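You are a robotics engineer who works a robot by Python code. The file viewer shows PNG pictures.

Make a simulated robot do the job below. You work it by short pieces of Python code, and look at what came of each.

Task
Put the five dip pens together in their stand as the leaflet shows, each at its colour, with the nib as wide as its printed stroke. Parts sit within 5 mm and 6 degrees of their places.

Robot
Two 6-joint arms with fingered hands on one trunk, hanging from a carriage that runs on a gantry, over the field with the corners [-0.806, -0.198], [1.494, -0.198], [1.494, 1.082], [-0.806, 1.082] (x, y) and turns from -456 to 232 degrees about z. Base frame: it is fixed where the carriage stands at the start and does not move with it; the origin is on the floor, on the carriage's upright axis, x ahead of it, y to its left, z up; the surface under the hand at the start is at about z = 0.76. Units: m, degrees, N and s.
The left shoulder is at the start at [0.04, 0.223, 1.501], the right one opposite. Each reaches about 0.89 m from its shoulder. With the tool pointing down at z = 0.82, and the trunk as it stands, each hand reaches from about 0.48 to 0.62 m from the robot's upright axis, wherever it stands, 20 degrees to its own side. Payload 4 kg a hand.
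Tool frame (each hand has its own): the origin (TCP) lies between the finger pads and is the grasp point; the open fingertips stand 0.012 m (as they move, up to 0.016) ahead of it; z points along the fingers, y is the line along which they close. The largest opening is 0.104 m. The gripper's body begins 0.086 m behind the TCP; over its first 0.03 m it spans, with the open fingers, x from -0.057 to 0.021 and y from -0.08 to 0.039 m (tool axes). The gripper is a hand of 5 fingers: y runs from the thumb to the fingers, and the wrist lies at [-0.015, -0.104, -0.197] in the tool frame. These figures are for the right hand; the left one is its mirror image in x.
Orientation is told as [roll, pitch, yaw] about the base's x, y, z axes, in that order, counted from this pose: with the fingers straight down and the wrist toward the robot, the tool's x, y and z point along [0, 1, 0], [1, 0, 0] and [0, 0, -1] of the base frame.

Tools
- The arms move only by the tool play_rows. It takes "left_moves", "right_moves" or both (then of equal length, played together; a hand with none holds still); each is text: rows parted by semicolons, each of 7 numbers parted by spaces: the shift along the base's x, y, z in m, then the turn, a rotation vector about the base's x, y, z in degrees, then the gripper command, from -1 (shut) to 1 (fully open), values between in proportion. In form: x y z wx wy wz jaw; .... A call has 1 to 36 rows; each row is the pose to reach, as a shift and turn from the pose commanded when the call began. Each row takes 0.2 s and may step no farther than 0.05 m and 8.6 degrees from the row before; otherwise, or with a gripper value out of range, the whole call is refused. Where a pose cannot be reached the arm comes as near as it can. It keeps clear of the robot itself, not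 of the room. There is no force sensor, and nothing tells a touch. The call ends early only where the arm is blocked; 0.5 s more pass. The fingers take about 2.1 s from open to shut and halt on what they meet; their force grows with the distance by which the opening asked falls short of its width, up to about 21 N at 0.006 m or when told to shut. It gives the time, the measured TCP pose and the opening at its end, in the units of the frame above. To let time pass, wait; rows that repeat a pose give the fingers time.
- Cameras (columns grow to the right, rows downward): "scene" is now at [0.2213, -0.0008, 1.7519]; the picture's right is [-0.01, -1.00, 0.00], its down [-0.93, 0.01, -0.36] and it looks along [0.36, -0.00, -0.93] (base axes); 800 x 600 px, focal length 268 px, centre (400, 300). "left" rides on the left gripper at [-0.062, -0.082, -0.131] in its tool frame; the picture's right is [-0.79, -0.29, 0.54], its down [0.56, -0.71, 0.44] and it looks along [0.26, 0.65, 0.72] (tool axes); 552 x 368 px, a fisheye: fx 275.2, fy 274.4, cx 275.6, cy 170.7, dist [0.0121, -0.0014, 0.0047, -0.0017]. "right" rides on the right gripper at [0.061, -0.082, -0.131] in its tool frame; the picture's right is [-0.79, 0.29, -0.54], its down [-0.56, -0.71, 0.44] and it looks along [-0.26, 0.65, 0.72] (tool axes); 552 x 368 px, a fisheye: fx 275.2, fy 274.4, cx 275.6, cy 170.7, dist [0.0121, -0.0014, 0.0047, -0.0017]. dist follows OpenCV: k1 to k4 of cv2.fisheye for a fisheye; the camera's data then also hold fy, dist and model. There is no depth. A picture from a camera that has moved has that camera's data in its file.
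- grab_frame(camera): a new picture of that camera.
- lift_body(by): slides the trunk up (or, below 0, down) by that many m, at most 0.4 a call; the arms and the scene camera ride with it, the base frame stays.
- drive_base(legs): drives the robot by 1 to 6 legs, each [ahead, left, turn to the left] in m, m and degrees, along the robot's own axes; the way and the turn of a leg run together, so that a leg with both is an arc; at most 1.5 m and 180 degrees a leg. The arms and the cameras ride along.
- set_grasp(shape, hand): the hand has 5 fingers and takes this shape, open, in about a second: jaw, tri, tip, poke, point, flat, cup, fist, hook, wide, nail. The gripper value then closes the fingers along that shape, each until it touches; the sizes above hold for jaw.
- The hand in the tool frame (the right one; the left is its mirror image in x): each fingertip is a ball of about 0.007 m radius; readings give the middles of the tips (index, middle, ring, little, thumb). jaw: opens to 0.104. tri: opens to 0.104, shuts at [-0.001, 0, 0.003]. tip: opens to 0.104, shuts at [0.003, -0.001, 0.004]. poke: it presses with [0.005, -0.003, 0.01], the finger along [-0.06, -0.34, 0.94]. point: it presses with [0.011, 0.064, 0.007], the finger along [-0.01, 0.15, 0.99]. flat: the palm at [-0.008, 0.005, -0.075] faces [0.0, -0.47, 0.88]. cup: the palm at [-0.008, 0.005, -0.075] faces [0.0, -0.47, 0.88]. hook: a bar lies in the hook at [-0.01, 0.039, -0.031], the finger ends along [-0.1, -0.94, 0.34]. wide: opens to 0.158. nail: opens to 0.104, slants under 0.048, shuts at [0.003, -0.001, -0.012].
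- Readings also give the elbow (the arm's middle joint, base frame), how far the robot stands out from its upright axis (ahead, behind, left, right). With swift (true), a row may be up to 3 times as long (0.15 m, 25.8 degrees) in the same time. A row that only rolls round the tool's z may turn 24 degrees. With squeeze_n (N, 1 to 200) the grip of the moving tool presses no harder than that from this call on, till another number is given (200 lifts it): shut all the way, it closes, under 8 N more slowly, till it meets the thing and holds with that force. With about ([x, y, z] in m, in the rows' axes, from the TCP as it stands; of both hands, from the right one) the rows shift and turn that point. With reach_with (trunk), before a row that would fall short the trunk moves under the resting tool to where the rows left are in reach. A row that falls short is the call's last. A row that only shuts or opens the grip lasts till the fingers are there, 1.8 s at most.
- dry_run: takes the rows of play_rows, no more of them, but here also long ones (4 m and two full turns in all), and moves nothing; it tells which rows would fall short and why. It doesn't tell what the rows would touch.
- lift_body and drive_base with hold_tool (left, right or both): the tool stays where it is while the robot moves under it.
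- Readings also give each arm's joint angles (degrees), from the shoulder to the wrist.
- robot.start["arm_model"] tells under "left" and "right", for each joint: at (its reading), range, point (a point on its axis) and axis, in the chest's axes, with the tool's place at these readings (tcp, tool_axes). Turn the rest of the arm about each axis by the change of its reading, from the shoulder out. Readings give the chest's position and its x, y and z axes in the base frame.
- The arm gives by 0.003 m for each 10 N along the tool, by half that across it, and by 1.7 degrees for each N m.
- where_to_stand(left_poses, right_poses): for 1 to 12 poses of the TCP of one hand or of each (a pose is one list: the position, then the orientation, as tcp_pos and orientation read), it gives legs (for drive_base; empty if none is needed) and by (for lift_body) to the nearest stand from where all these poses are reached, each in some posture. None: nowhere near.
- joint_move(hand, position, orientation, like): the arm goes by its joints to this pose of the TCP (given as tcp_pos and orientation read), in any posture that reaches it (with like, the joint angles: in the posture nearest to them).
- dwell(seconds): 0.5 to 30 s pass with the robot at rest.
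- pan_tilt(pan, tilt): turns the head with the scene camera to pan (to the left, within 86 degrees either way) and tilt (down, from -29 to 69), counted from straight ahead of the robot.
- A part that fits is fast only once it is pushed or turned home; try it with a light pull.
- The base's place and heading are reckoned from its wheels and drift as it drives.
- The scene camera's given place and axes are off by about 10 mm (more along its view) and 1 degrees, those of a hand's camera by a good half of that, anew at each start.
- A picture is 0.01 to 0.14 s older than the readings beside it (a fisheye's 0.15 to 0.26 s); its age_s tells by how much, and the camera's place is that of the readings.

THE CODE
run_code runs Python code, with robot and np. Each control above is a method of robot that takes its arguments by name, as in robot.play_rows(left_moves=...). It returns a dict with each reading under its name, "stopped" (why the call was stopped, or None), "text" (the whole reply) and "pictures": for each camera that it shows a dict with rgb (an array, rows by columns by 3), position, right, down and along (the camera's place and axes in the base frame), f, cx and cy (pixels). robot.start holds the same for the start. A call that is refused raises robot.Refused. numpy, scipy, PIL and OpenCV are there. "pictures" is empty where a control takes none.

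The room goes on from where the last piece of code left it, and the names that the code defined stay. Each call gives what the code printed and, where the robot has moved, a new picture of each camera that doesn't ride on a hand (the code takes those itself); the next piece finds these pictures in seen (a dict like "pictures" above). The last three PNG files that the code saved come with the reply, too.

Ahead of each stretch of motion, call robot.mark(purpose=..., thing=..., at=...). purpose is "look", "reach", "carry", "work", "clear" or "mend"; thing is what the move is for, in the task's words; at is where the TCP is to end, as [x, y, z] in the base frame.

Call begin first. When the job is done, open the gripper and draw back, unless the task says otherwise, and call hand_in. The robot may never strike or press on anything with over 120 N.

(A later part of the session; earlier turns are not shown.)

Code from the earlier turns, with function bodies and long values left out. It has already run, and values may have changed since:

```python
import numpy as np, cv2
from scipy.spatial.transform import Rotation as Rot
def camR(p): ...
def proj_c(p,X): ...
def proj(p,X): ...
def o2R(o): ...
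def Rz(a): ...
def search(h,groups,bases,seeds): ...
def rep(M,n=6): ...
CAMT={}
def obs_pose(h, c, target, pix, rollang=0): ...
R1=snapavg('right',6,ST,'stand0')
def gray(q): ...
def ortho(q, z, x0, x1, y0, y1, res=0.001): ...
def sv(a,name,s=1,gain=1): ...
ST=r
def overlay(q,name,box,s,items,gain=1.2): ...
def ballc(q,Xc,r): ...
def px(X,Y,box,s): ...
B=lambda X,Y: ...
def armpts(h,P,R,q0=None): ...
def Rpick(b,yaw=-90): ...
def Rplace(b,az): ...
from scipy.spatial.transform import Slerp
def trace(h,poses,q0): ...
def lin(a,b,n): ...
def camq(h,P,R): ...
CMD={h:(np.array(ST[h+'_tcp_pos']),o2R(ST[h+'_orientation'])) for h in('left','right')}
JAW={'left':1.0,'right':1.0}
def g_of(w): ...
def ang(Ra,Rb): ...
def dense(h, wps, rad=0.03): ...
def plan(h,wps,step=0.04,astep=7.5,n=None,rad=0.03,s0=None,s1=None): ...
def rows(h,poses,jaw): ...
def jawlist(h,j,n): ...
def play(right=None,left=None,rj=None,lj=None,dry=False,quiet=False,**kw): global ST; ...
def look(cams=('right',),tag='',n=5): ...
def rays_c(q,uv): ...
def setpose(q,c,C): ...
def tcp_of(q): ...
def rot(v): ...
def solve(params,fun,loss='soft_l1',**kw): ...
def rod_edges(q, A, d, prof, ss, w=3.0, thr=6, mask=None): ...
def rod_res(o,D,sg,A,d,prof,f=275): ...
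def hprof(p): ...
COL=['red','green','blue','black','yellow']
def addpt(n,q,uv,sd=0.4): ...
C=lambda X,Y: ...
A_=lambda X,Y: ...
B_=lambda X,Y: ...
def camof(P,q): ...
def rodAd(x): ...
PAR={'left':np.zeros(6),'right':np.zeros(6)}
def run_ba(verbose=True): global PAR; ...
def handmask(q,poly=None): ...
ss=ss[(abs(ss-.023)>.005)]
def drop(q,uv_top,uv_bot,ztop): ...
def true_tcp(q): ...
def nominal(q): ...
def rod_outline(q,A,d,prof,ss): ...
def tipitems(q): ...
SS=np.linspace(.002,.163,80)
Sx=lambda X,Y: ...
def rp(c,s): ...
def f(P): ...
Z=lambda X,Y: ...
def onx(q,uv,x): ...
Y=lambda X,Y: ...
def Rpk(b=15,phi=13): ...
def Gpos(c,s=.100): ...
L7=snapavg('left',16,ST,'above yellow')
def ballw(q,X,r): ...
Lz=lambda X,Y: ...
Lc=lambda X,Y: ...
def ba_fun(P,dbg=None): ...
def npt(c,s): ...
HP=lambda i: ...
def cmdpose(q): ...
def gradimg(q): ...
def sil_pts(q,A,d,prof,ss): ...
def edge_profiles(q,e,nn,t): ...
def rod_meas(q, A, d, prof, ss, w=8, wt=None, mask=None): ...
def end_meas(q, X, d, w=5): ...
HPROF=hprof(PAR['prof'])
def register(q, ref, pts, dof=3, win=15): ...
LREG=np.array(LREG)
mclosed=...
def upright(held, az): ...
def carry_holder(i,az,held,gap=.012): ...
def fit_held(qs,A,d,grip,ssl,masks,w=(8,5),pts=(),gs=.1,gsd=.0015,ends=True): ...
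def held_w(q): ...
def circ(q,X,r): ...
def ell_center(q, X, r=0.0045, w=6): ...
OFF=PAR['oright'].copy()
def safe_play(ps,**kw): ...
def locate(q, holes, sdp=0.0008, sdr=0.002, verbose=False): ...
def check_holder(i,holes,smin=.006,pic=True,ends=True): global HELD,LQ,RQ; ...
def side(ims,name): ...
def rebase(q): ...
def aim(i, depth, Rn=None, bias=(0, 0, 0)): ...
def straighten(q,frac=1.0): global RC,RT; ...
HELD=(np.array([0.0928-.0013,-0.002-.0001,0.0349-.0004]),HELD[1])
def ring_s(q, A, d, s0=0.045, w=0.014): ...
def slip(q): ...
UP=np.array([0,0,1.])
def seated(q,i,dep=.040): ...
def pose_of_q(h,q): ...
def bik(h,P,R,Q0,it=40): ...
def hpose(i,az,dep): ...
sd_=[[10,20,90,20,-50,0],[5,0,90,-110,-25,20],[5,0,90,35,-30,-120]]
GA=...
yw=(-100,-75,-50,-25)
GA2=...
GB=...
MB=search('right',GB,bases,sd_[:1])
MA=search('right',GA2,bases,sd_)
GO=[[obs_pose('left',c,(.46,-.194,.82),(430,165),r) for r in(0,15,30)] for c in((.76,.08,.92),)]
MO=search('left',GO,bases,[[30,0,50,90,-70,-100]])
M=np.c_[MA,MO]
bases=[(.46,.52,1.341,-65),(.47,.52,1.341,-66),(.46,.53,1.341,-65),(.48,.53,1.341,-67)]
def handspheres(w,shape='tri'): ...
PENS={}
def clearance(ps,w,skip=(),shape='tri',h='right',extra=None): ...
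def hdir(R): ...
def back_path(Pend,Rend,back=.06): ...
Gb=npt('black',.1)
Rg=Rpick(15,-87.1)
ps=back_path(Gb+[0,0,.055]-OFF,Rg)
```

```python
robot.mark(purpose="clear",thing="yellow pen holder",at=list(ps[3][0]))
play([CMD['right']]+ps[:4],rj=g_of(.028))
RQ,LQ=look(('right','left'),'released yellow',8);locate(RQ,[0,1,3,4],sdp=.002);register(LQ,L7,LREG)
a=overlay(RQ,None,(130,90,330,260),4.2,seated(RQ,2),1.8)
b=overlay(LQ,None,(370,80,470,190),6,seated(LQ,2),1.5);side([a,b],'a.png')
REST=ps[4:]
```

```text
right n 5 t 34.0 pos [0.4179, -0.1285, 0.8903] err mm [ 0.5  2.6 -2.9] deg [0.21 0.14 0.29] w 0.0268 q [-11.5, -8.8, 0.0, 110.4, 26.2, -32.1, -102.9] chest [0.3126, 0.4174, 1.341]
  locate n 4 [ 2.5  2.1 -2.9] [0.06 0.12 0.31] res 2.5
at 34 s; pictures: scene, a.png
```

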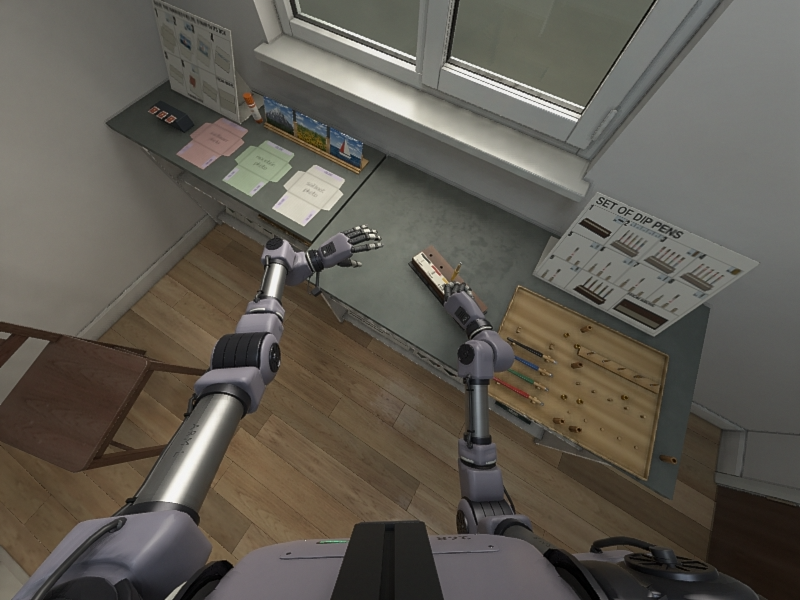

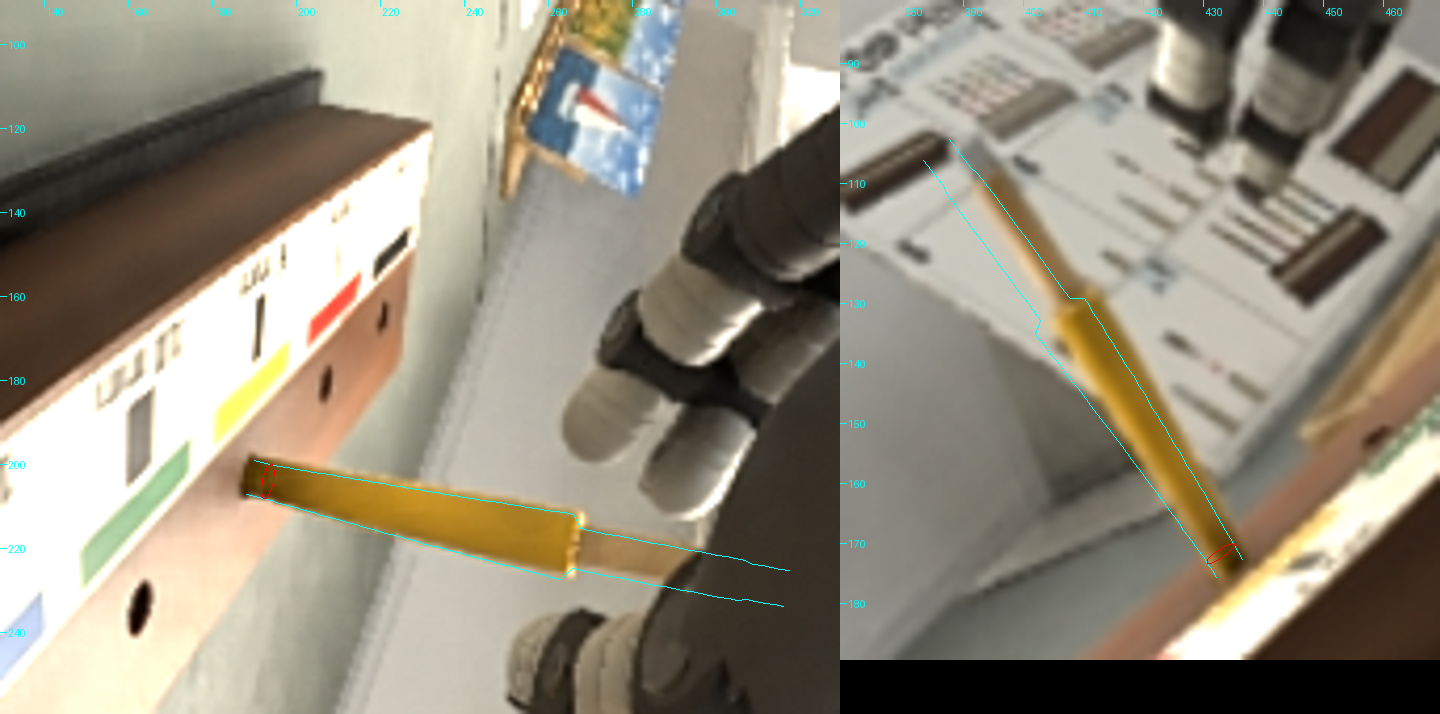

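```python
far=LREG[np.linalg.norm(LREG-L7['position'],axis=1)>.8];near=LREG[np.linalg.norm(LREG-L7['position'],axis=1)<.6]
print(len(far),len(near));print(register(LQ,L7,far));
for i in(0,1,3,4):
    o=ell_center(LQ,HP(i),w=2);o0=ell_center(L7,HP(i),w=2);print(i,(o[0]-proj(LQ,HP(i))[0]).round(2),(o0[0]-proj(L7,HP(i))[0]).round(2))
print(register(LQ,L7,near))
m28=handmask(R1,[(258,188),(293,125),(345,90),(552,60),(552,368),(455,368),(450,300),(400,245),(350,275),(330,282),(280,277),(255,270),(245,255),(250,234),(278,230),(296,218),(280,212)])
def fit_pen(i,qs,masks,w=(4,5)):
    sx=np.r_[np.arange(.047,.113,.003),np.arange(.121,.15,.003)]
    A,d,E,sd,rs=fit_held(qs,HP(i)-[0,0,.041],UP.copy(),None,[sx]*len(qs),masks,w=w,ends=False)
    at=lambda z:A+d*(z-A[2])/d[2];print('pen',i,'at rim',((at(HP(i)[2])-HP(i))*1000).round(1),'top',((at(.93)-HP(i))*1000).round(1),'lean',np.degrees(d[:2]).round(1),rs);return A,d,E
A,d,E=fit_pen(2,[RQ,LQ],[m28,None])
a=overlay(RQ,None,(170,170,310,250),6,[(l,'cyan') for l in rod_outline(RQ,A,d,HPROF,SS)],1.4)
b=overlay(LQ,None,(380,90,450,190),8,[(l,'cyan') for l in rod_outline(LQ,A,d,HPROF,SS)],1.5);side([a,b],'a.png')
```

```text
36 24
(array([[ -1. ,   1.1],
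       [ -0.4,   1.1],
       [ -0.2,   0.9],
       [ -0.4,   1.2],
       [  0.1,   1.4],
       [ -0.2,   1. ],
       [ -0.4,   1.1],
       [ -0.2,   1. ],
       [ -0.4,   1.1],
       [ -0.3,   1.1],
       [ 15.5,  17.3],
       [ -0.4,   1.1],
       [ -0. ,   1.4],
       [ -0.3,   1. ],
       [ -0.7,   1.1],
       [ -0.2,   1. ],
       [  5.9,   2. ],
       [ -0.2,   1. ],
       [ -0.2,   1.2],
       [ -0.5,   1. ],
       [ 11.5, -11.7],
       [ -0.3,   1. ],
       [ -0.3,   1.2],
       [ -0.3,   1.3],
       [ -0.5,   1.2],
       [  3.9,   8.1],
       [ -0.2,   0.9],
       [  1.7,  -0.4],
       [ -0.9,   1. ],
       [ -1. ,   1.3],
       [ -0.4,   1.1],
       [ -0.1,   1.1],
       [ -0.3,   1. ],
       [ -1.3,   4.5],
       [ -0.5,   1. ],
       [ -0.4,   1.1]], dtype=float32), array([-0.    ,  0.0003,  0.0001,  0.0025,  0.0017, -0.0027]))
0 [-0.03 -0.03] [-0.16 -0.08]
1 [ 0.04 -0.02] [-0.15 -0.04]
3 [0.21 0.16] [ 0.15 -0.07]
4 [0.09 0.12] [-0.13 -0.07]
(array([[-0.6,  1.6],
       [-0.5,  1.1],
       [-0.5,  1.1],
       [-0.4,  1.5],
       [-0.3,  1. ],
       [-0.2,  1.3],
       [-0.2,  1.1],
       [-0.5,  1.5],
       [ 0.2,  0.7],
       [-0.5,  1.1],
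       [-0.3,  1.1],
       [-0.2,  1.1],
       [-0.4,  1.3],
       [ 0.9,  0. ],
       [-0.7,  1.1],
       [ 0.1,  0.7],
       [-0.5,  1.5],
       [-0.6,  1.1],
       [-0.1,  1.1],
       [-0.3,  1.2],
       [-0.3,  1. ],
       [ 0.6,  0.1],
       [-1.4,  1.8],
       [ 0.2,  0.6]], dtype=float32), array([ 0.0013, -0.0022, -0.0002,  0.0054,  0.0062, -0.0053]))
pen 2 at rim [-0.3  1.2  0. ] top [ -3.1   6.1 123.2] lean [-1.3  2.3] 1.035327249826385
at 34 s; pictures: a.png
```

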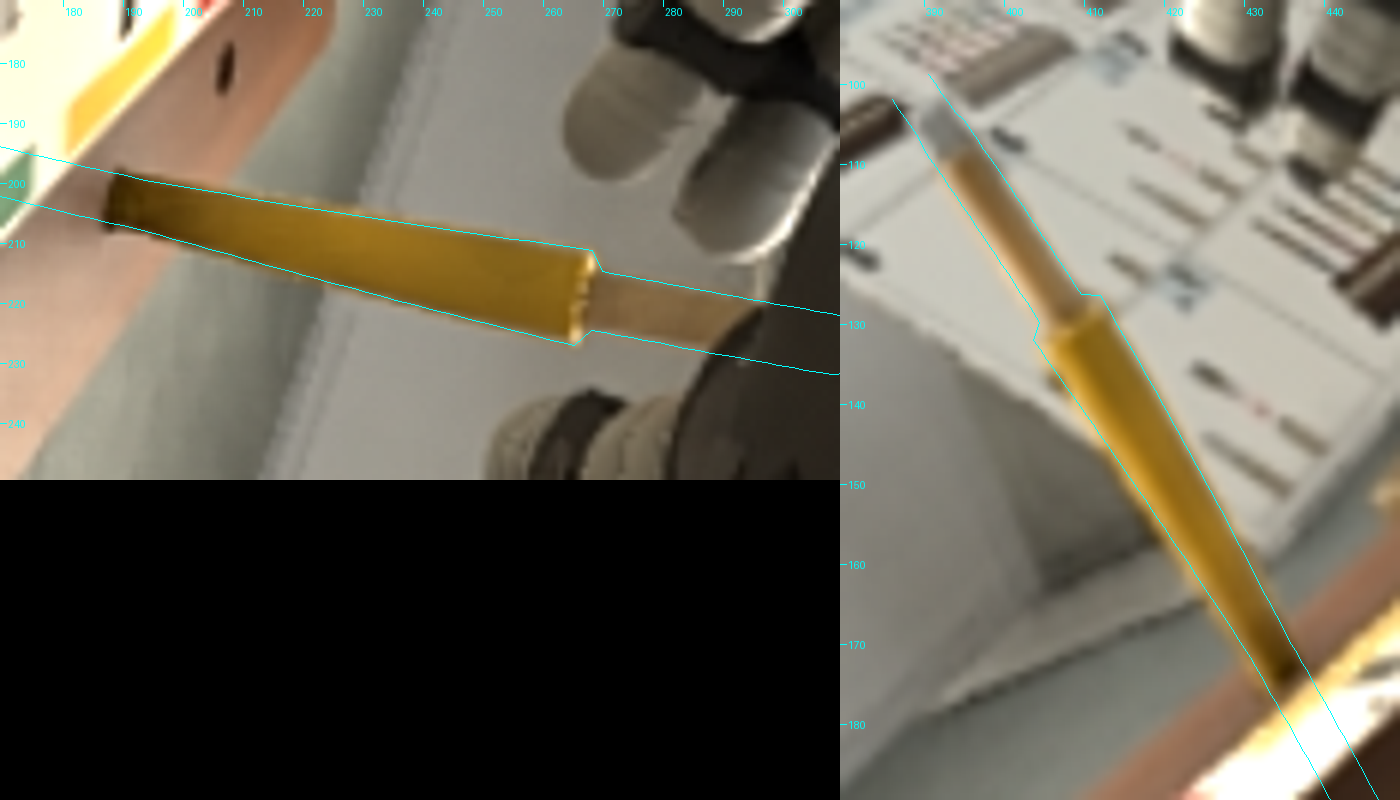

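```python
Gb=npt('black',.1);print(Gb)
robot.mark(purpose="reach",thing="black pen holder",at=list(REST[-1][0]))
P0,R0_=CMD['right'];Pend=Gb+[0,0,.055]-OFF;sl=Slerp([0,1],Rot.from_matrix([R0_,Rg]))
w1=P0+(Pend-P0)*.4;w1[2]=.92;w1[1]=-.118;w2=P0+(Pend-P0)*.95;w2[2]=.87
ps=plan('right',[(w1,sl(.4).as_matrix()),(w2,sl(.93).as_matrix()),(Pend,Rg)]);print(clearance(ps,.026))
safe_play(ps)
Ra,La=look(('right','left'),'before drive',8);cmdpose(Ra);print(register(La,L7,LREG)[1])
it=[(l,'cyan') for c_ in COL[:4] for l in rod_outline(Ra,*rodAd(PAR['n'+c_]),HPROF,SS)]
overlay(Ra,'a.png',(40,90,400,368),3.6,it,1.4)
def leg_to(x,y,hd):
    x0,y0,h0=ST['robot x, y, heading'];th=np.radians(hd-h0);dl=Rz(-h0)[:2,:2]@np.array([x-x0,y-y0])
    M=np.array([[np.sin(th),-(1-np.cos(th))],[1-np.cos(th),np.sin(th)]])/th if abs(th)>1e-6 else np.eye(2)
    return [*np.linalg.solve(M,dl).round(4).tolist(),round(hd-h0,2)]
print(leg_to(.487,.53,-67))
```

```text
[ 0.1251 -0.119   0.781 ]
[ 47.  52.  63.  77.  95. 114. 133. 151. 169. 189. 210. 233. 256. 279. 299. 309. 314.]
right n 17 t 38.0 pos [0.1278, -0.1171, 0.8343] err mm [ 2.2  2.5 -1.5] deg [-0.09 -0.2  -0.2 ] w 0.0268 q [-34.2, 42.0, 0.0, 111.0, 9.4, -38.3, 65.2] chest [0.3126, 0.4174, 1.341]
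[-0.0007 -0.0001  0.0002  0.0017  0.0013 -0.0017]
[-0.0167, 0.209, -9.8]
at 38 s; pictures: scene, a.png
```

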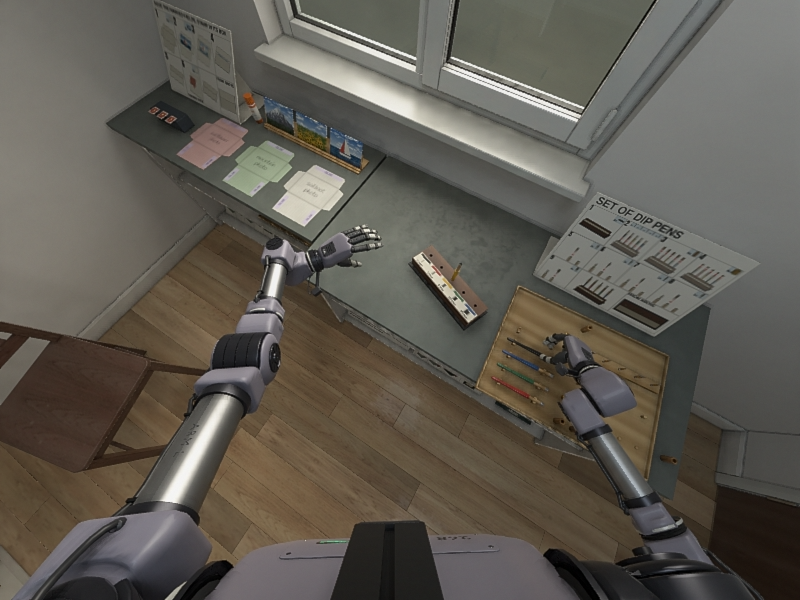

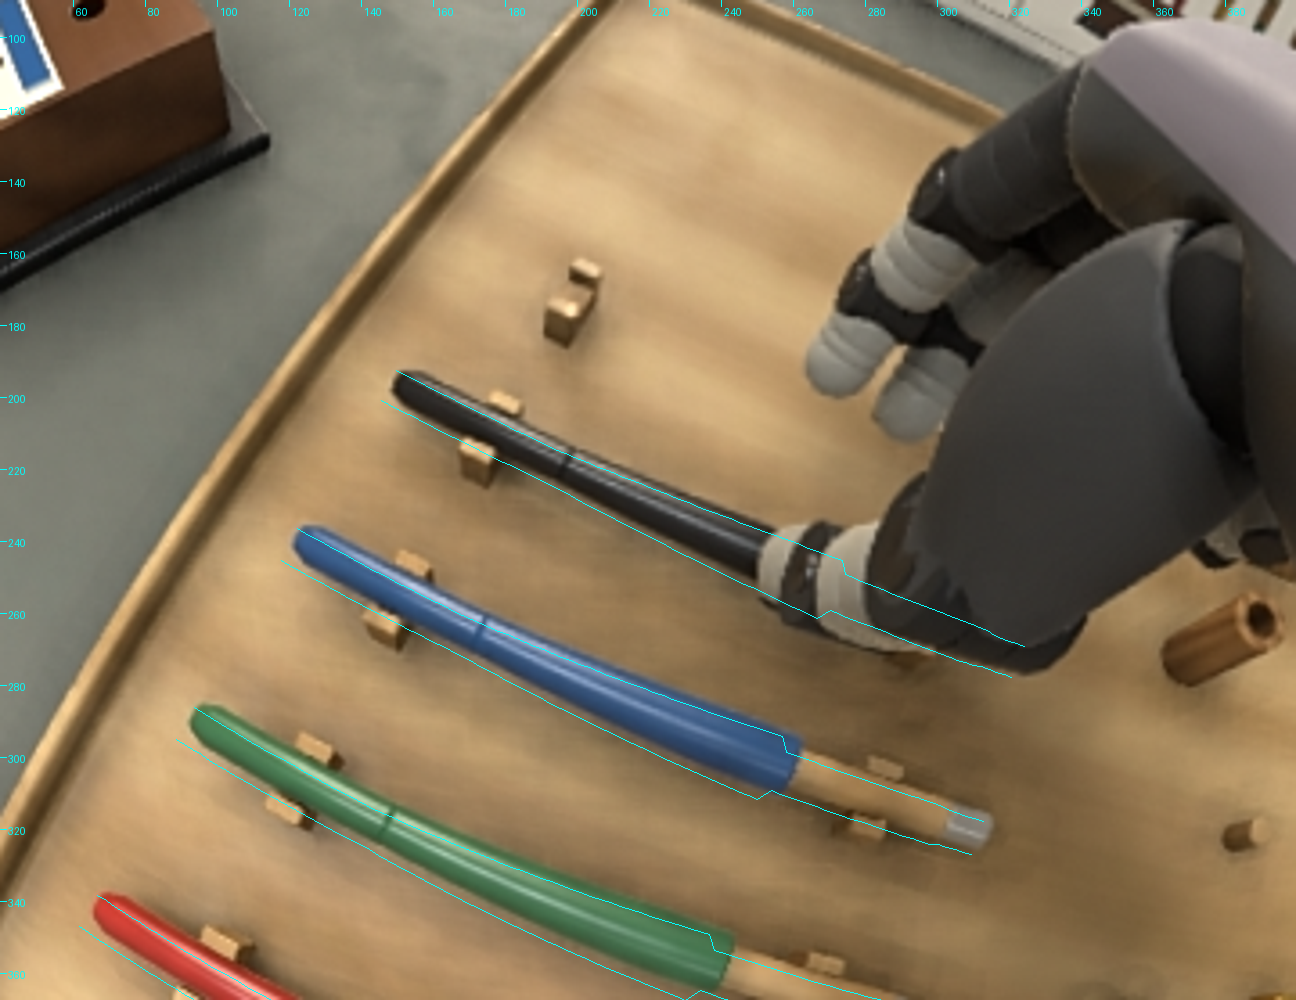

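```python
r=robot.drive_base(legs=[leg_to(.487,.53,-67)],hold_tool='both');ST=r;print(r['text'])
for h in CMD: print(h,(np.array(ST[h+'_tcp_pos'])-CMD[h][0])*1000,ang(o2R(ST[h+'_orientation']),CMD[h][1]))
Rb,Lb,Sb=look(('right','left','scene'),'after drive',8);nominal(Rb);nominal(Lb)
it=[(l,'cyan') for c_ in COL[:4] for l in rod_outline(Rb,*rodAd(PAR['n'+c_]),HPROF,SS)]
overlay(Rb,'a.png',(40,90,400,368),3.6,it,1.4)
overlay(Lb,'b.png',(340,20,552,260),4,[(circ(Lb,HP(i),.005),'lime') for i in range(5)],1.4)
```

```text
clock: 42.9
left_tcp_pos: [0.7095, -0.0836, 0.9009]
left_orientation: [4.9, -53.3, -129.7]
left_gripper_width: 0.1037
left_shape: jaw
left_fingertips: [[-0.0113, 0.0572, 0.0031], [0.0106, 0.0597, 0.0038], [0.0308, 0.0586, 0.0009], [0.0548, 0.0559, -0.0178], [0.0006, -0.0584, 0.0024]]
left_joint angles: [33.4, -5.4, 0.0, 48.1, 91.8, -55.5, -103.4]
left_elbow: [0.7623, 0.3662, 1.0718]
right_tcp_pos: [0.1235, -0.1177, 0.8354]
right_orientation: [15.2, 0.0, -87.5]
right_gripper_width: 0.0268
right_shape: tri
right_fingertips: [[0.0064, 0.021, 0.0043], [-0.0098, 0.0205, 0.0039], [-0.0267, -0.0068, -0.0552], [-0.0423, -0.0107, -0.0614], [0.001, -0.0211, 0.0029]]
right_joint angles: [-4.0, 48.7, 0.0, 78.1, 58.1, -39.2, 11.6]
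right_elbow: [0.0656, 0.2943, 1.1138]
trunk travel left (down, up): [-0.594, 0.206]
robot x, y, heading: [0.4879, 0.5272, -67.1]
stands out: [0.712, 0.094, 0.283, 0.672]
chest position: [0.4883, 0.5281, 1.3415]
chest axes: [[0.3853, -0.9228, 0.0], [0.9228, 0.3853, -0.0001], [0.0001, 0.0, 1.0]]
head pan, tilt: [-0.7, 68.8]
left [-2.8239 -2.0589 -1.5066] 0.2802043997854558
right [-2.1246  1.8901 -0.3701] 0.44721341386101027
at 43 s; pictures: scene, a.png, b.png
```

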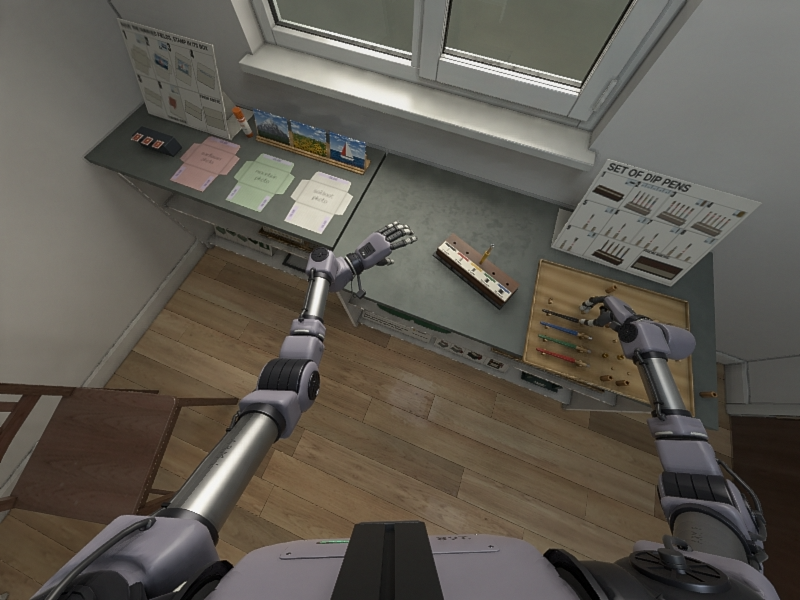

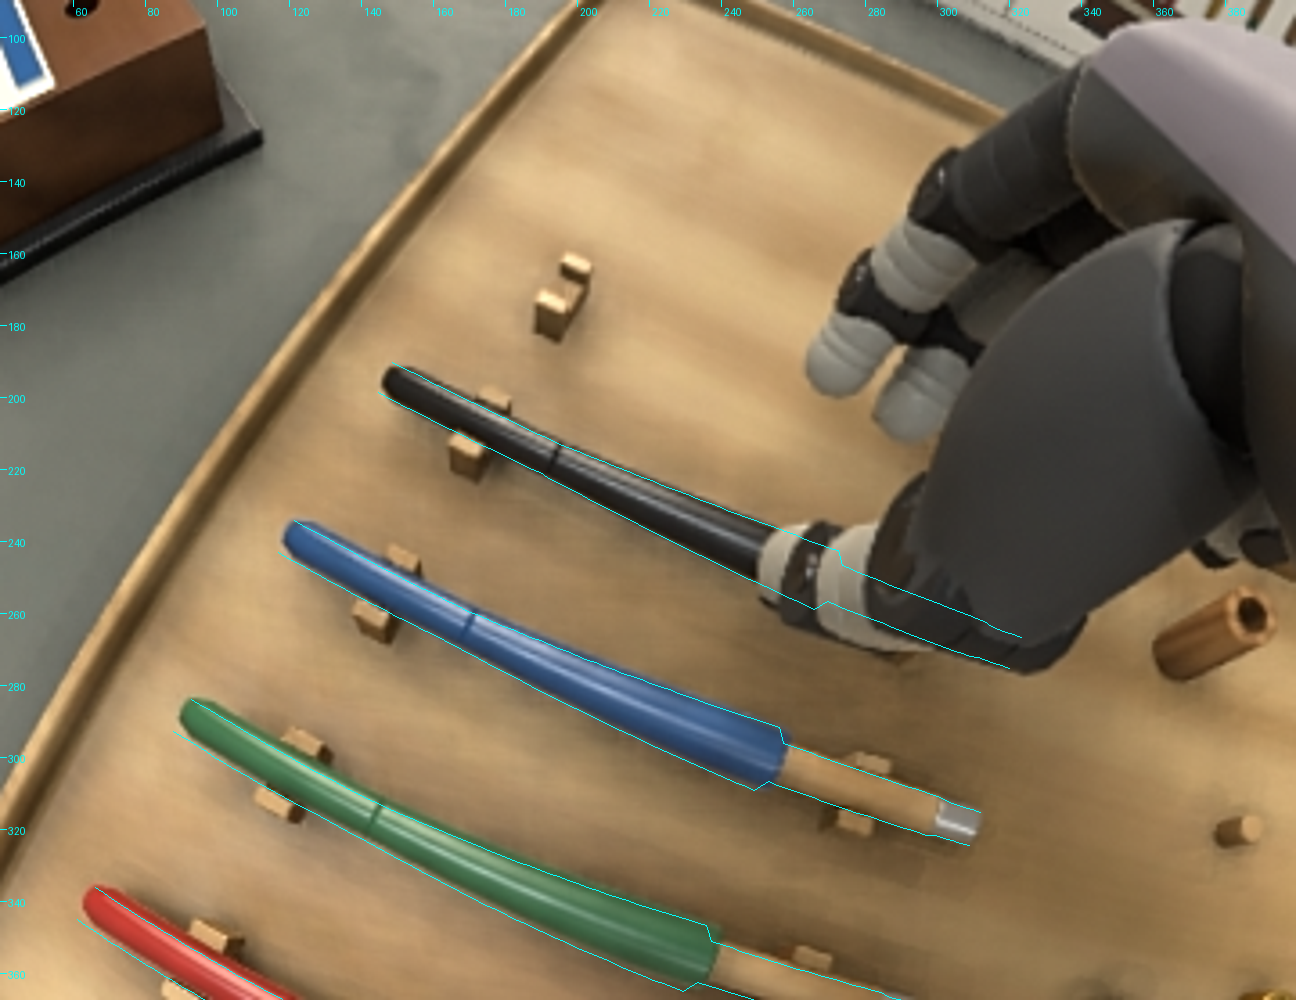

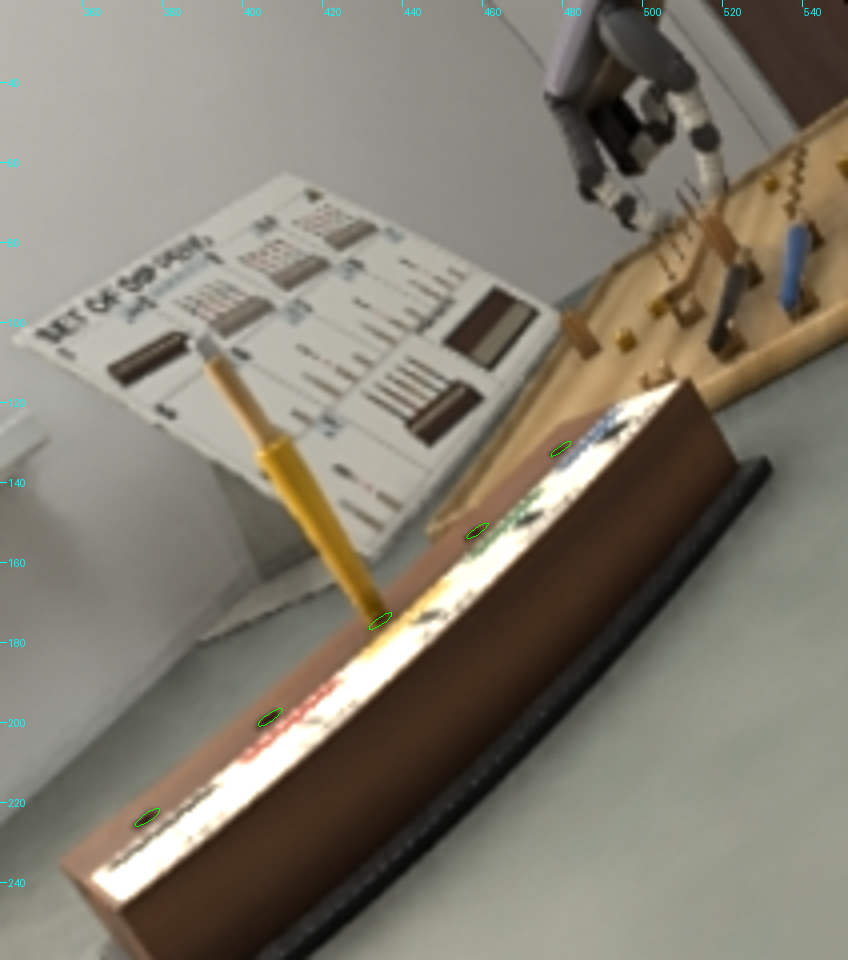

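```python
CH=np.array([.488,.528,1.341]);HD=-67.2
LYING=['black','blue','green','red']
def locate_rods(q,use_cmd=True,sdp=.0012):
    if use_cmd: cmdpose(q);P0,R0_=q['T']
    else: P0,R0_=tcp_of(q)
    h=q['cam']
    def cam(x): R=rot(x[3:])@R0_;return P0+x[:3]+R@CAMT[h][0],R@CAMT[h][1]
    x=np.zeros(6)
    for itn in range(2):
        setpose(q,*cam(x));ob=[];rg=[]
        for c in LYING:
            A,d=rodAd(PAR['n'+c]);e=rod_meas(q,A,d,HPROF,ss,w=5 if itn==0 else 2,wt=3,mask=m28)
            if len(e)>8:
                ob.append((A,d,rays_c(q,e[:,:2]),e[:,2]));uv=proj(q,A+.045*d)[0]
                if 10<uv[0]<540 and 10<uv[1]<355:
                    s_,v=ring_s(q,A,d,w=.007)
                    if v<-.25: rg.append((A+.0448*d,d,proj(q,A+s_*d)[0]))
        def f(P):
            x=P['x'];c,C_=cam(x);r=[rod_res(c,D@C_.T,sg,A,d,HPROF)/1.2 for A,d,D,sg in ob]+[(proj_c(q,(X-c)@C_)[0]-uv)/.7 for X,d,uv in rg]
            return np.concatenate(r+[x[:3]/sdp,x[3:]/.002])
        x=solve({'x':x},f)[0]['x']
    setpose(q,*cam(x));q['T']=true_tcp(q);print('  locate rods',len(ob),len(rg),(x[:3]*1000).round(1),np.degrees(x[3:]).round(2))
locate_rods(Rb,False);CMD['right']=(Rb['T'][0]-OFF,Slerp([0,1],Rot.from_matrix([CMD['right'][1],Rb['T'][1]]))(.7).as_matrix())
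print(register(Lb,L7,LREG)[1]);CMD['left']=(true_tcp(Lb)[0]-PAR['oleft'],CMD['left'][1])
def grasp_pose(c,b=12):
    A,d=rodAd(PAR['n'+c]);yaw=-90+np.degrees(np.arctan2(-d[1],-d[0]));return npt(c,.1)+[0,-.0005,.0025],Rpick(b,yaw)
def take_holder(c):
    G,Rg=grasp_pose(c);robot.mark(purpose="reach",thing=c+" pen holder",at=list(G))
    safe_play(plan('right',[(G-OFF+[0,0,.025],Rg),(G-OFF,Rg)],step=.02,s1=.2,rad=.01),rj=g_of(.026))
    q,l=look(('right','left'),'at '+c,5);locate_rods(q);err=q['T'][0]-G;print('  at grasp, err mm',(err*1000).round(1),ST['right_fingertips']);return q,l,err
q,l,err=take_holder('black')
it=tipitems(q)+[(l_,'cyan') for c_ in LYING for l_ in rod_outline(q,*rodAd(PAR['n'+c_]),HPROF,SS)]
register(l,L7,LREG);side([overlay(q,None,(100,120,380,330),3,it,1.4),overlay(l,None,(490,55,552,125),9,[(ballw(l,npt('black',.1),.0067),'cyan')],1.5)],'a.png')
```

```text
locate rods 4 3 [1.5 0.8 1. ] [-0.01 -0.02 -0.14]
[-0.0015 -0.0006 -0.0006  0.0086  0.0022  0.0021]
right n 5 t 44.4 pos [0.1242, -0.1209, 0.7834] err mm [-1.4 -0.8  0.1] deg [ 0.01 -0.1   0.2 ] w 0.0254 q [2.6, 41.1, 0.0, 67.2, 54.2, -38.0, 1.8] chest [0.4884, 0.5281, 1.3415]
  locate rods 3 3 [0.6 0.1 1.8] [ 0.   -0.04 -0.21]
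  at grasp, err mm [0.6 0.1 1.8] [[0.007, 0.0197, 0.0034], [-0.0102, 0.0206, 0.004], [-0.0267, -0.0068, -0.0552], [-0.0423, -0.0107, -0.0614], [0.0002, -0.0211, 0.0029]]
at 44 s; pictures: scene, a.png
```

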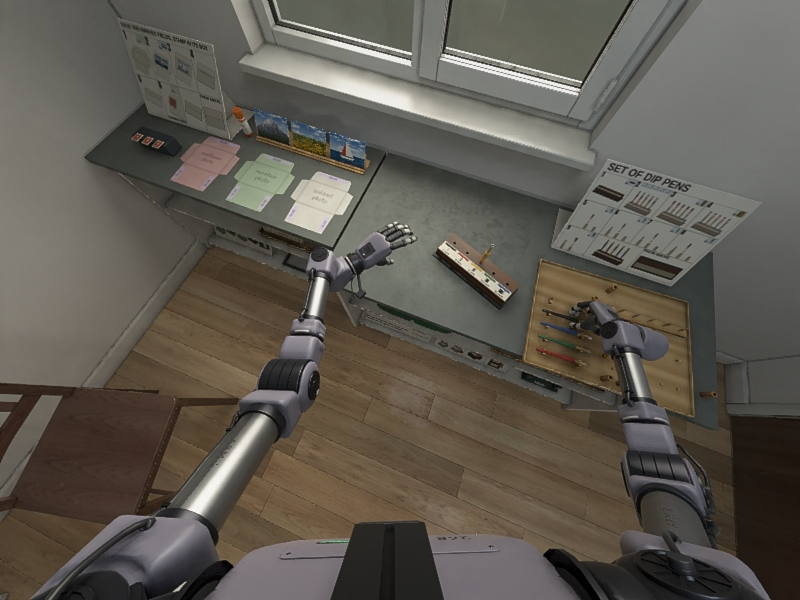

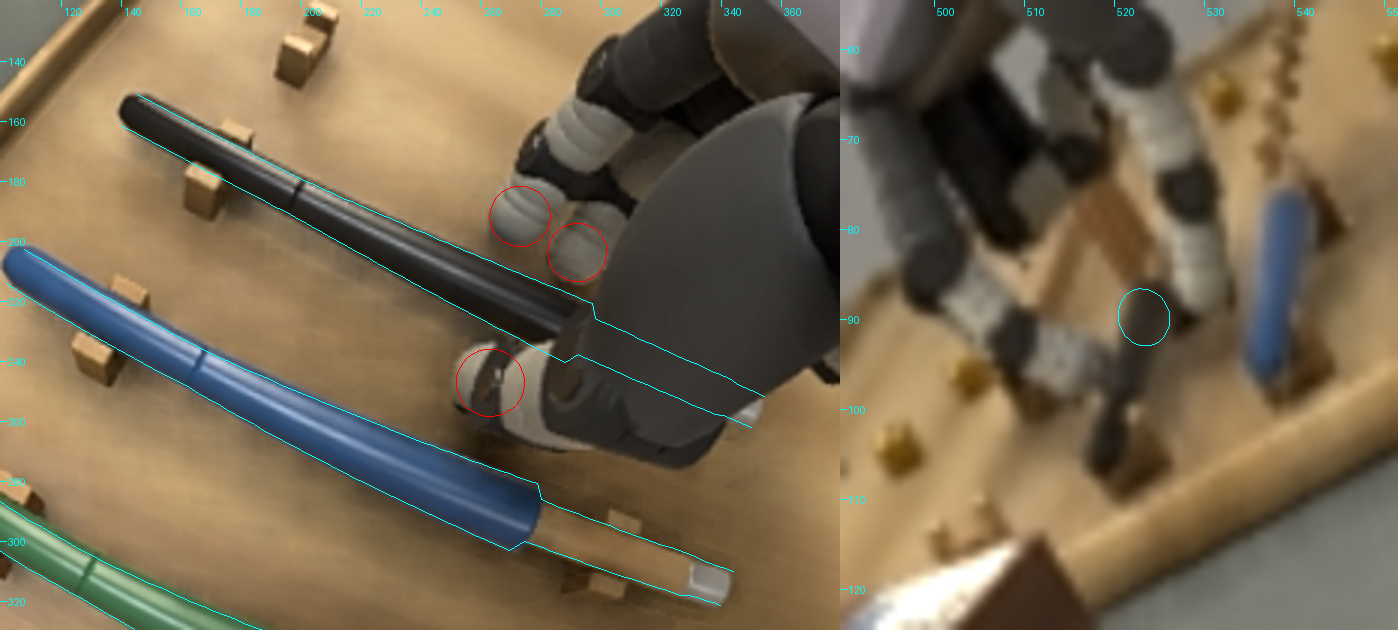

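```python
def close_lift(c,dz=0):
    global HELD
    P0,Rg=CMD['right'];P0=P0+[0,0,dz];ps=([(P0,Rg)] if dz else [])+[(P0,Rg)]
    play(ps,rj=([JAW['right']] if dz else [])+[-1],squeeze_n=15,quiet=True);w0=ST['right_gripper_width']
    LYING.remove(c);robot.mark(purpose="carry",thing=c+" pen holder",at=list(HP(HOLE[c])+[0,0,.06]))
    play([(P0+[0,0,z],Rg) for z in(.006,.02,.04)],quiet=True)
    q,l=look(('right','left'),'lifted '+c,6);cmdpose(q);register(l,L7,LREG);P,R=q['T'];A0,d0=rodAd(PAR['n'+c]);grip=A0+.1*d0+[0,0,.04+dz*0]
    d=d0+[0,0,.07];d/=np.linalg.norm(d);A=grip-.1*d
    # the near camera gives the sideways place; the tail's depth follows from no sideways turn in the fingers
    e=rod_meas(q,A,d,HPROF,np.arange(.006,.088,.002),w=8,wt=14,mask=mclosed)
    def mod(x): dd=d0+[0,x[0],x[1]];dd/=np.linalg.norm(dd);return grip+[0,x[2],x[3]]-.1*dd,dd
    f=lambda P_:np.r_[rod_res(q['position'],rays_c(q,e[:,:2])@camR(q).T,e[:,2],*mod(P_['x']),HPROF)/1.0,(P_['x']-[0,.07,0,0])/[.01,.06,.001,.001]]
    A,d=mod(solve({'x':np.array([0,.07,0,0])},f)[0]['x']);HELD=(R.T@(A-P),R.T@d)
    print('width',w0,ST['right_gripper_width'],'edges',len(e),'held',HELD,'beta',np.degrees(np.arctan2(-HELD[1][2],-HELD[1][0])).round(1))
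    side([overlay(q,None,(100,120,380,330),3,[(l_,'cyan') for l_ in rod_outline(q,A,d,HPROF,SS)],1.4),overlay(l,None,(480,45,552,115),8,[(l_,'cyan') for l_ in rod_outline(l,A,d,HPROF,SS)],1.5)],'a.png')
HOLE={'black':0,'red':1,'yellow':2,'green':3,'blue':4}
close_lift('black',-.0012)
def rodspheres(): return np.array([np.r_[HELD[0]+s*HELD[1],HPROF(np.array(s))] for s in np.linspace(.004,.16,16)])
def carry2(i,az,gap=.012,front=.07):
    P0,R0_=CMD['right'];Re=upright(HELD,az);Pe=HP(i)+[0,0,gap]-Re@HELD[0]-OFF;sl=Slerp([0,1],Rot.from_matrix([R0_,Re]))
    w3=Pe-hdir(Re)*front+[0,0,.012];w1=P0+(w3-P0)*.12;w1[2]=.865;w2=P0+(w3-P0)*.5;w2[2]=Pe[2]+.012;w2[1]=max(w2[1],-.09) if w3[0]>.4 else w2[1]
    return plan('right',[(w1,sl(.1).as_matrix()),(w2,sl(.55).as_matrix()),(w3,sl(.97).as_matrix()),(Pe+[0,0,.004],Re),(Pe,Re)],rad=.035)
def report(ps,w=.014,extra=None,skip=()):
    T=trace('right',ps,ST['right_joint angles']);Q=T[:,:6];Sl=handspheres(.104);Sl[:,0]*=-1;XL=CMD['left'][0]+Sl[:,:3]@CMD['left'][1].T;S=handspheres(w)
    dl=min((np.linalg.norm((P+S[:,:3]@R.T)[:,None]-XL[None],axis=2)-S[:,3:]-Sl[:,3]).min() for P,R in ps)
    print('n',len(ps),'pens',clearance(ps,w,skip=skip,extra=extra).min(),'left hand',round(dl*1000),'margin',T[:,7].min().round(0),'sv',T[:,8].min().round(1),'maxdq',np.abs(np.diff(Q,axis=0)).max().round(0),'end',Q[-1].round(0))
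for az in(-70,-78,-86,-112):
    ps=carry2(0,az);print(az,end=' ');report(ps+[(ps[-1][0]-[0,0,z],ps[-1][1]) for z in(.02,.04,.055)],extra=rodspheres())
```

```text
width 0.0086 0.0082 edges 63 held (array([ 0.0963, -0.0013,  0.0274]), array([-0.9638,  0.0017, -0.2666])) beta 15.5
-70 n 24 pens 13.0 left hand 92 margin 0.0 sv 3.2 maxdq 15.0 end [  34.    9.   46.   90.  -41. -172.]
-78 n 23 pens 28.0 left hand 82 margin 9.0 sv 3.2 maxdq 14.0 end [  29.    6.   54.   82.  -31. -163.]
-86 n 23 pens 36.0 left hand 71 margin 9.0 sv 2.8 maxdq 13.0 end [  27.    2.   58.   71.  -21. -153.]
-112 n 21 pens 39.0 left hand 20 margin -5.0 sv 1.9 maxdq 23.0 end [  32.   -0.   33. -153.  -15.   74.]
at 47 s; pictures: scene, a.png
```

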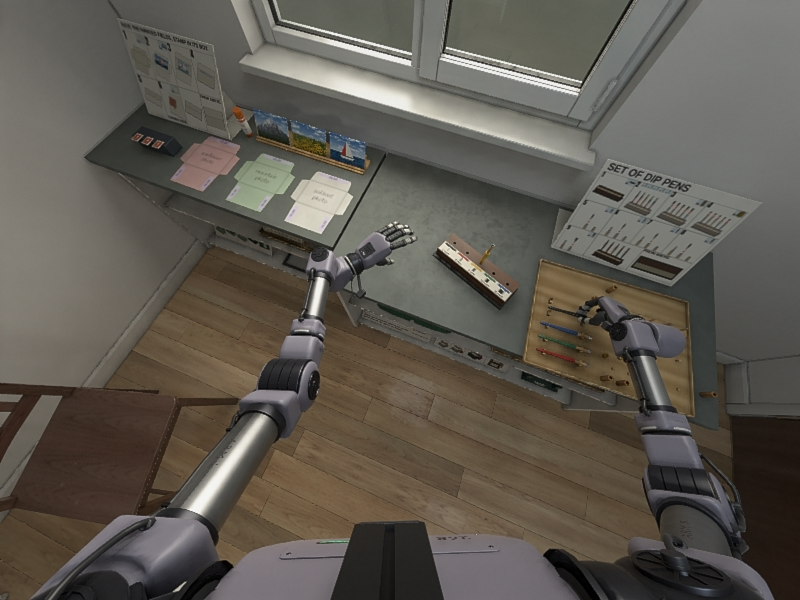

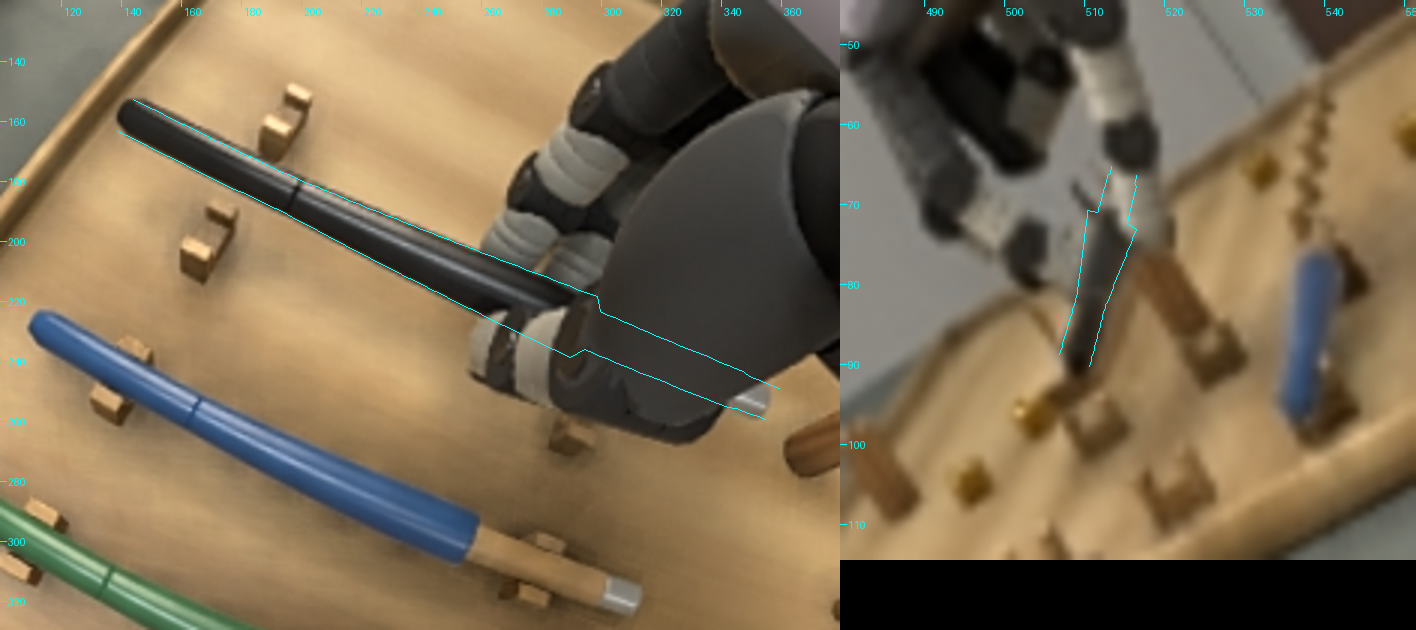

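```python
ps=carry2(0,-86,gap=.010);safe_play(ps)
A,d=check_holder(0,[0,1,3,4])
```

```text
right n 20 t 51.6 pos [0.5632, -0.233, 0.9158] err mm [-2.9 -1.2 -0.8] deg [ 0.15 -0.19 -0.17] w 0.0082 q [23.7, 0.0, 0.0, 70.4, 49.2, -25.1, -130.9] chest [0.4884, 0.528, 1.3415]
  locate n 2 [-3.6  1.2 -0.9] [0.04 0.06 0.09] res 1.2
  held change mm [5.1 1.7 1. ] dir [-0.2 -0.8  0.9] fit 0.68
  tail-hole mm [-1.7  2.1  3.9] axis at rim [-1.6  2.2  0. ] lean deg [-0.9 -1.2]
at 52 s; pictures: scene, a.png
```

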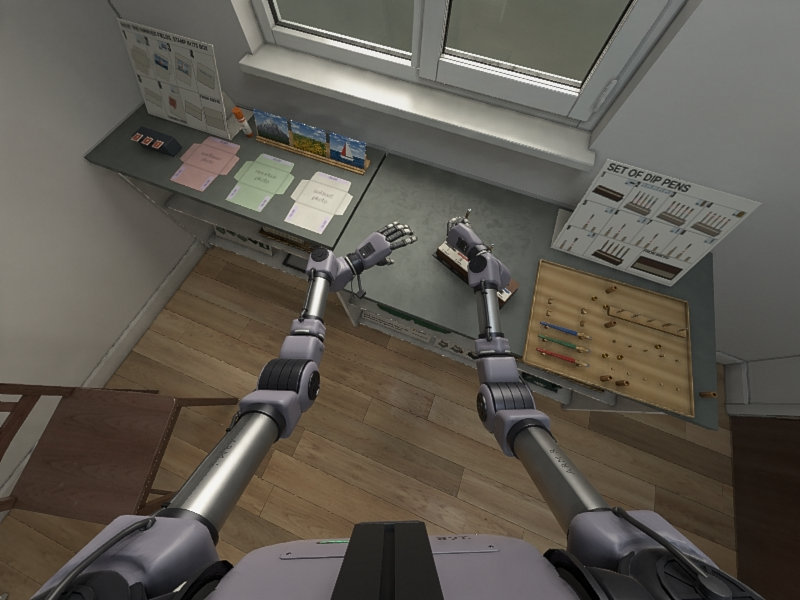

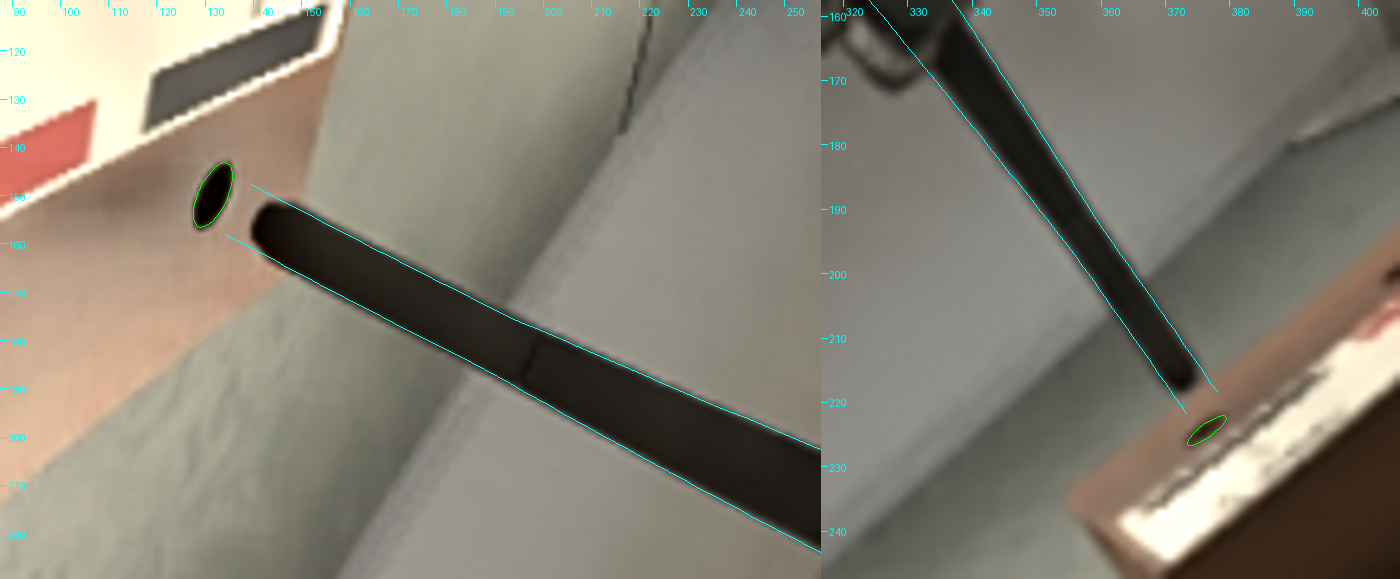

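```python
def fit_held(qs,A,d,grip,ssl,masks,w=(8,5),pts=(),gs=.1,gsd=.0015,ends=True):
    b1=np.cross(d,[.3,.5,.8]);b1/=np.linalg.norm(b1);b2=np.cross(d,b1);A0,d0=A.copy(),d.copy()
    def mod(x): dd=d0+x[3]*b1+x[4]*b2;return A0+x[:3],dd/np.linalg.norm(dd)
    def tipX(q,A,d):
        v=(A+.004*d-q['position']);v/=np.linalg.norm(v);dp=d-v*(v@d);dp/=np.linalg.norm(dp);return A+.004*d-.0039*dp
    x=np.zeros(5)
    for itn in range(3):
        A,d=mod(x);E=[rod_meas(q,A,d,HPROF,s_,w=ww if itn==0 else 2,mask=m) for q,s_,m,ww in zip(qs,ssl,masks,w)]
        T=[(qs[0],end_meas(qs[0],tipX(qs[0],A,d),d,9)[0])] if itn>0 and ends else []
        def f(P):
            A,d=mod(P['x']);r=[rod_res(q['position'],rays_c(q,e[:,:2])@camR(q).T,e[:,2],A,d,HPROF)/.5 for q,e in zip(qs,E) if len(e)]
            r+=[(proj(q,tipX(q,A,d))[0]-uv)/.1 for q,uv in T]+[(proj(q,A+s_*d)[0]-uv)/.3 for q,s_,uv in pts]
            if grip is not None: r.append((A+gs*d-grip)/gsd)
            r.append(P['x'][3:]/.15);r.append(P['x'][:3]/.01);r.append([P['x'][:3]@d0/(.01 if T else .00002)]);return np.concatenate(r)
        P,sd,s=solve({'x':x},f);x=P['x']
    return (*mod(x),E,sd['x'],np.std(s.fun))
A,d=check_holder(0,[0,1,3,4]);print(slip(RQ))
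```

```text
locate n 2 [-3.6  1.2 -0.9] [0.04 0.06 0.09] res 1.2
  held change mm [ 0.2 -0.   0. ] dir [-0.  0.  0.] fit 0.66
  tail-hole mm [-1.7  2.1  3.7] axis at rim [-1.6  2.2  0. ] lean deg [-0.9 -1.2]
(np.float64(0.05079999999999988), np.float32(-1.0753794))
at 52 s; pictures: a.png
```

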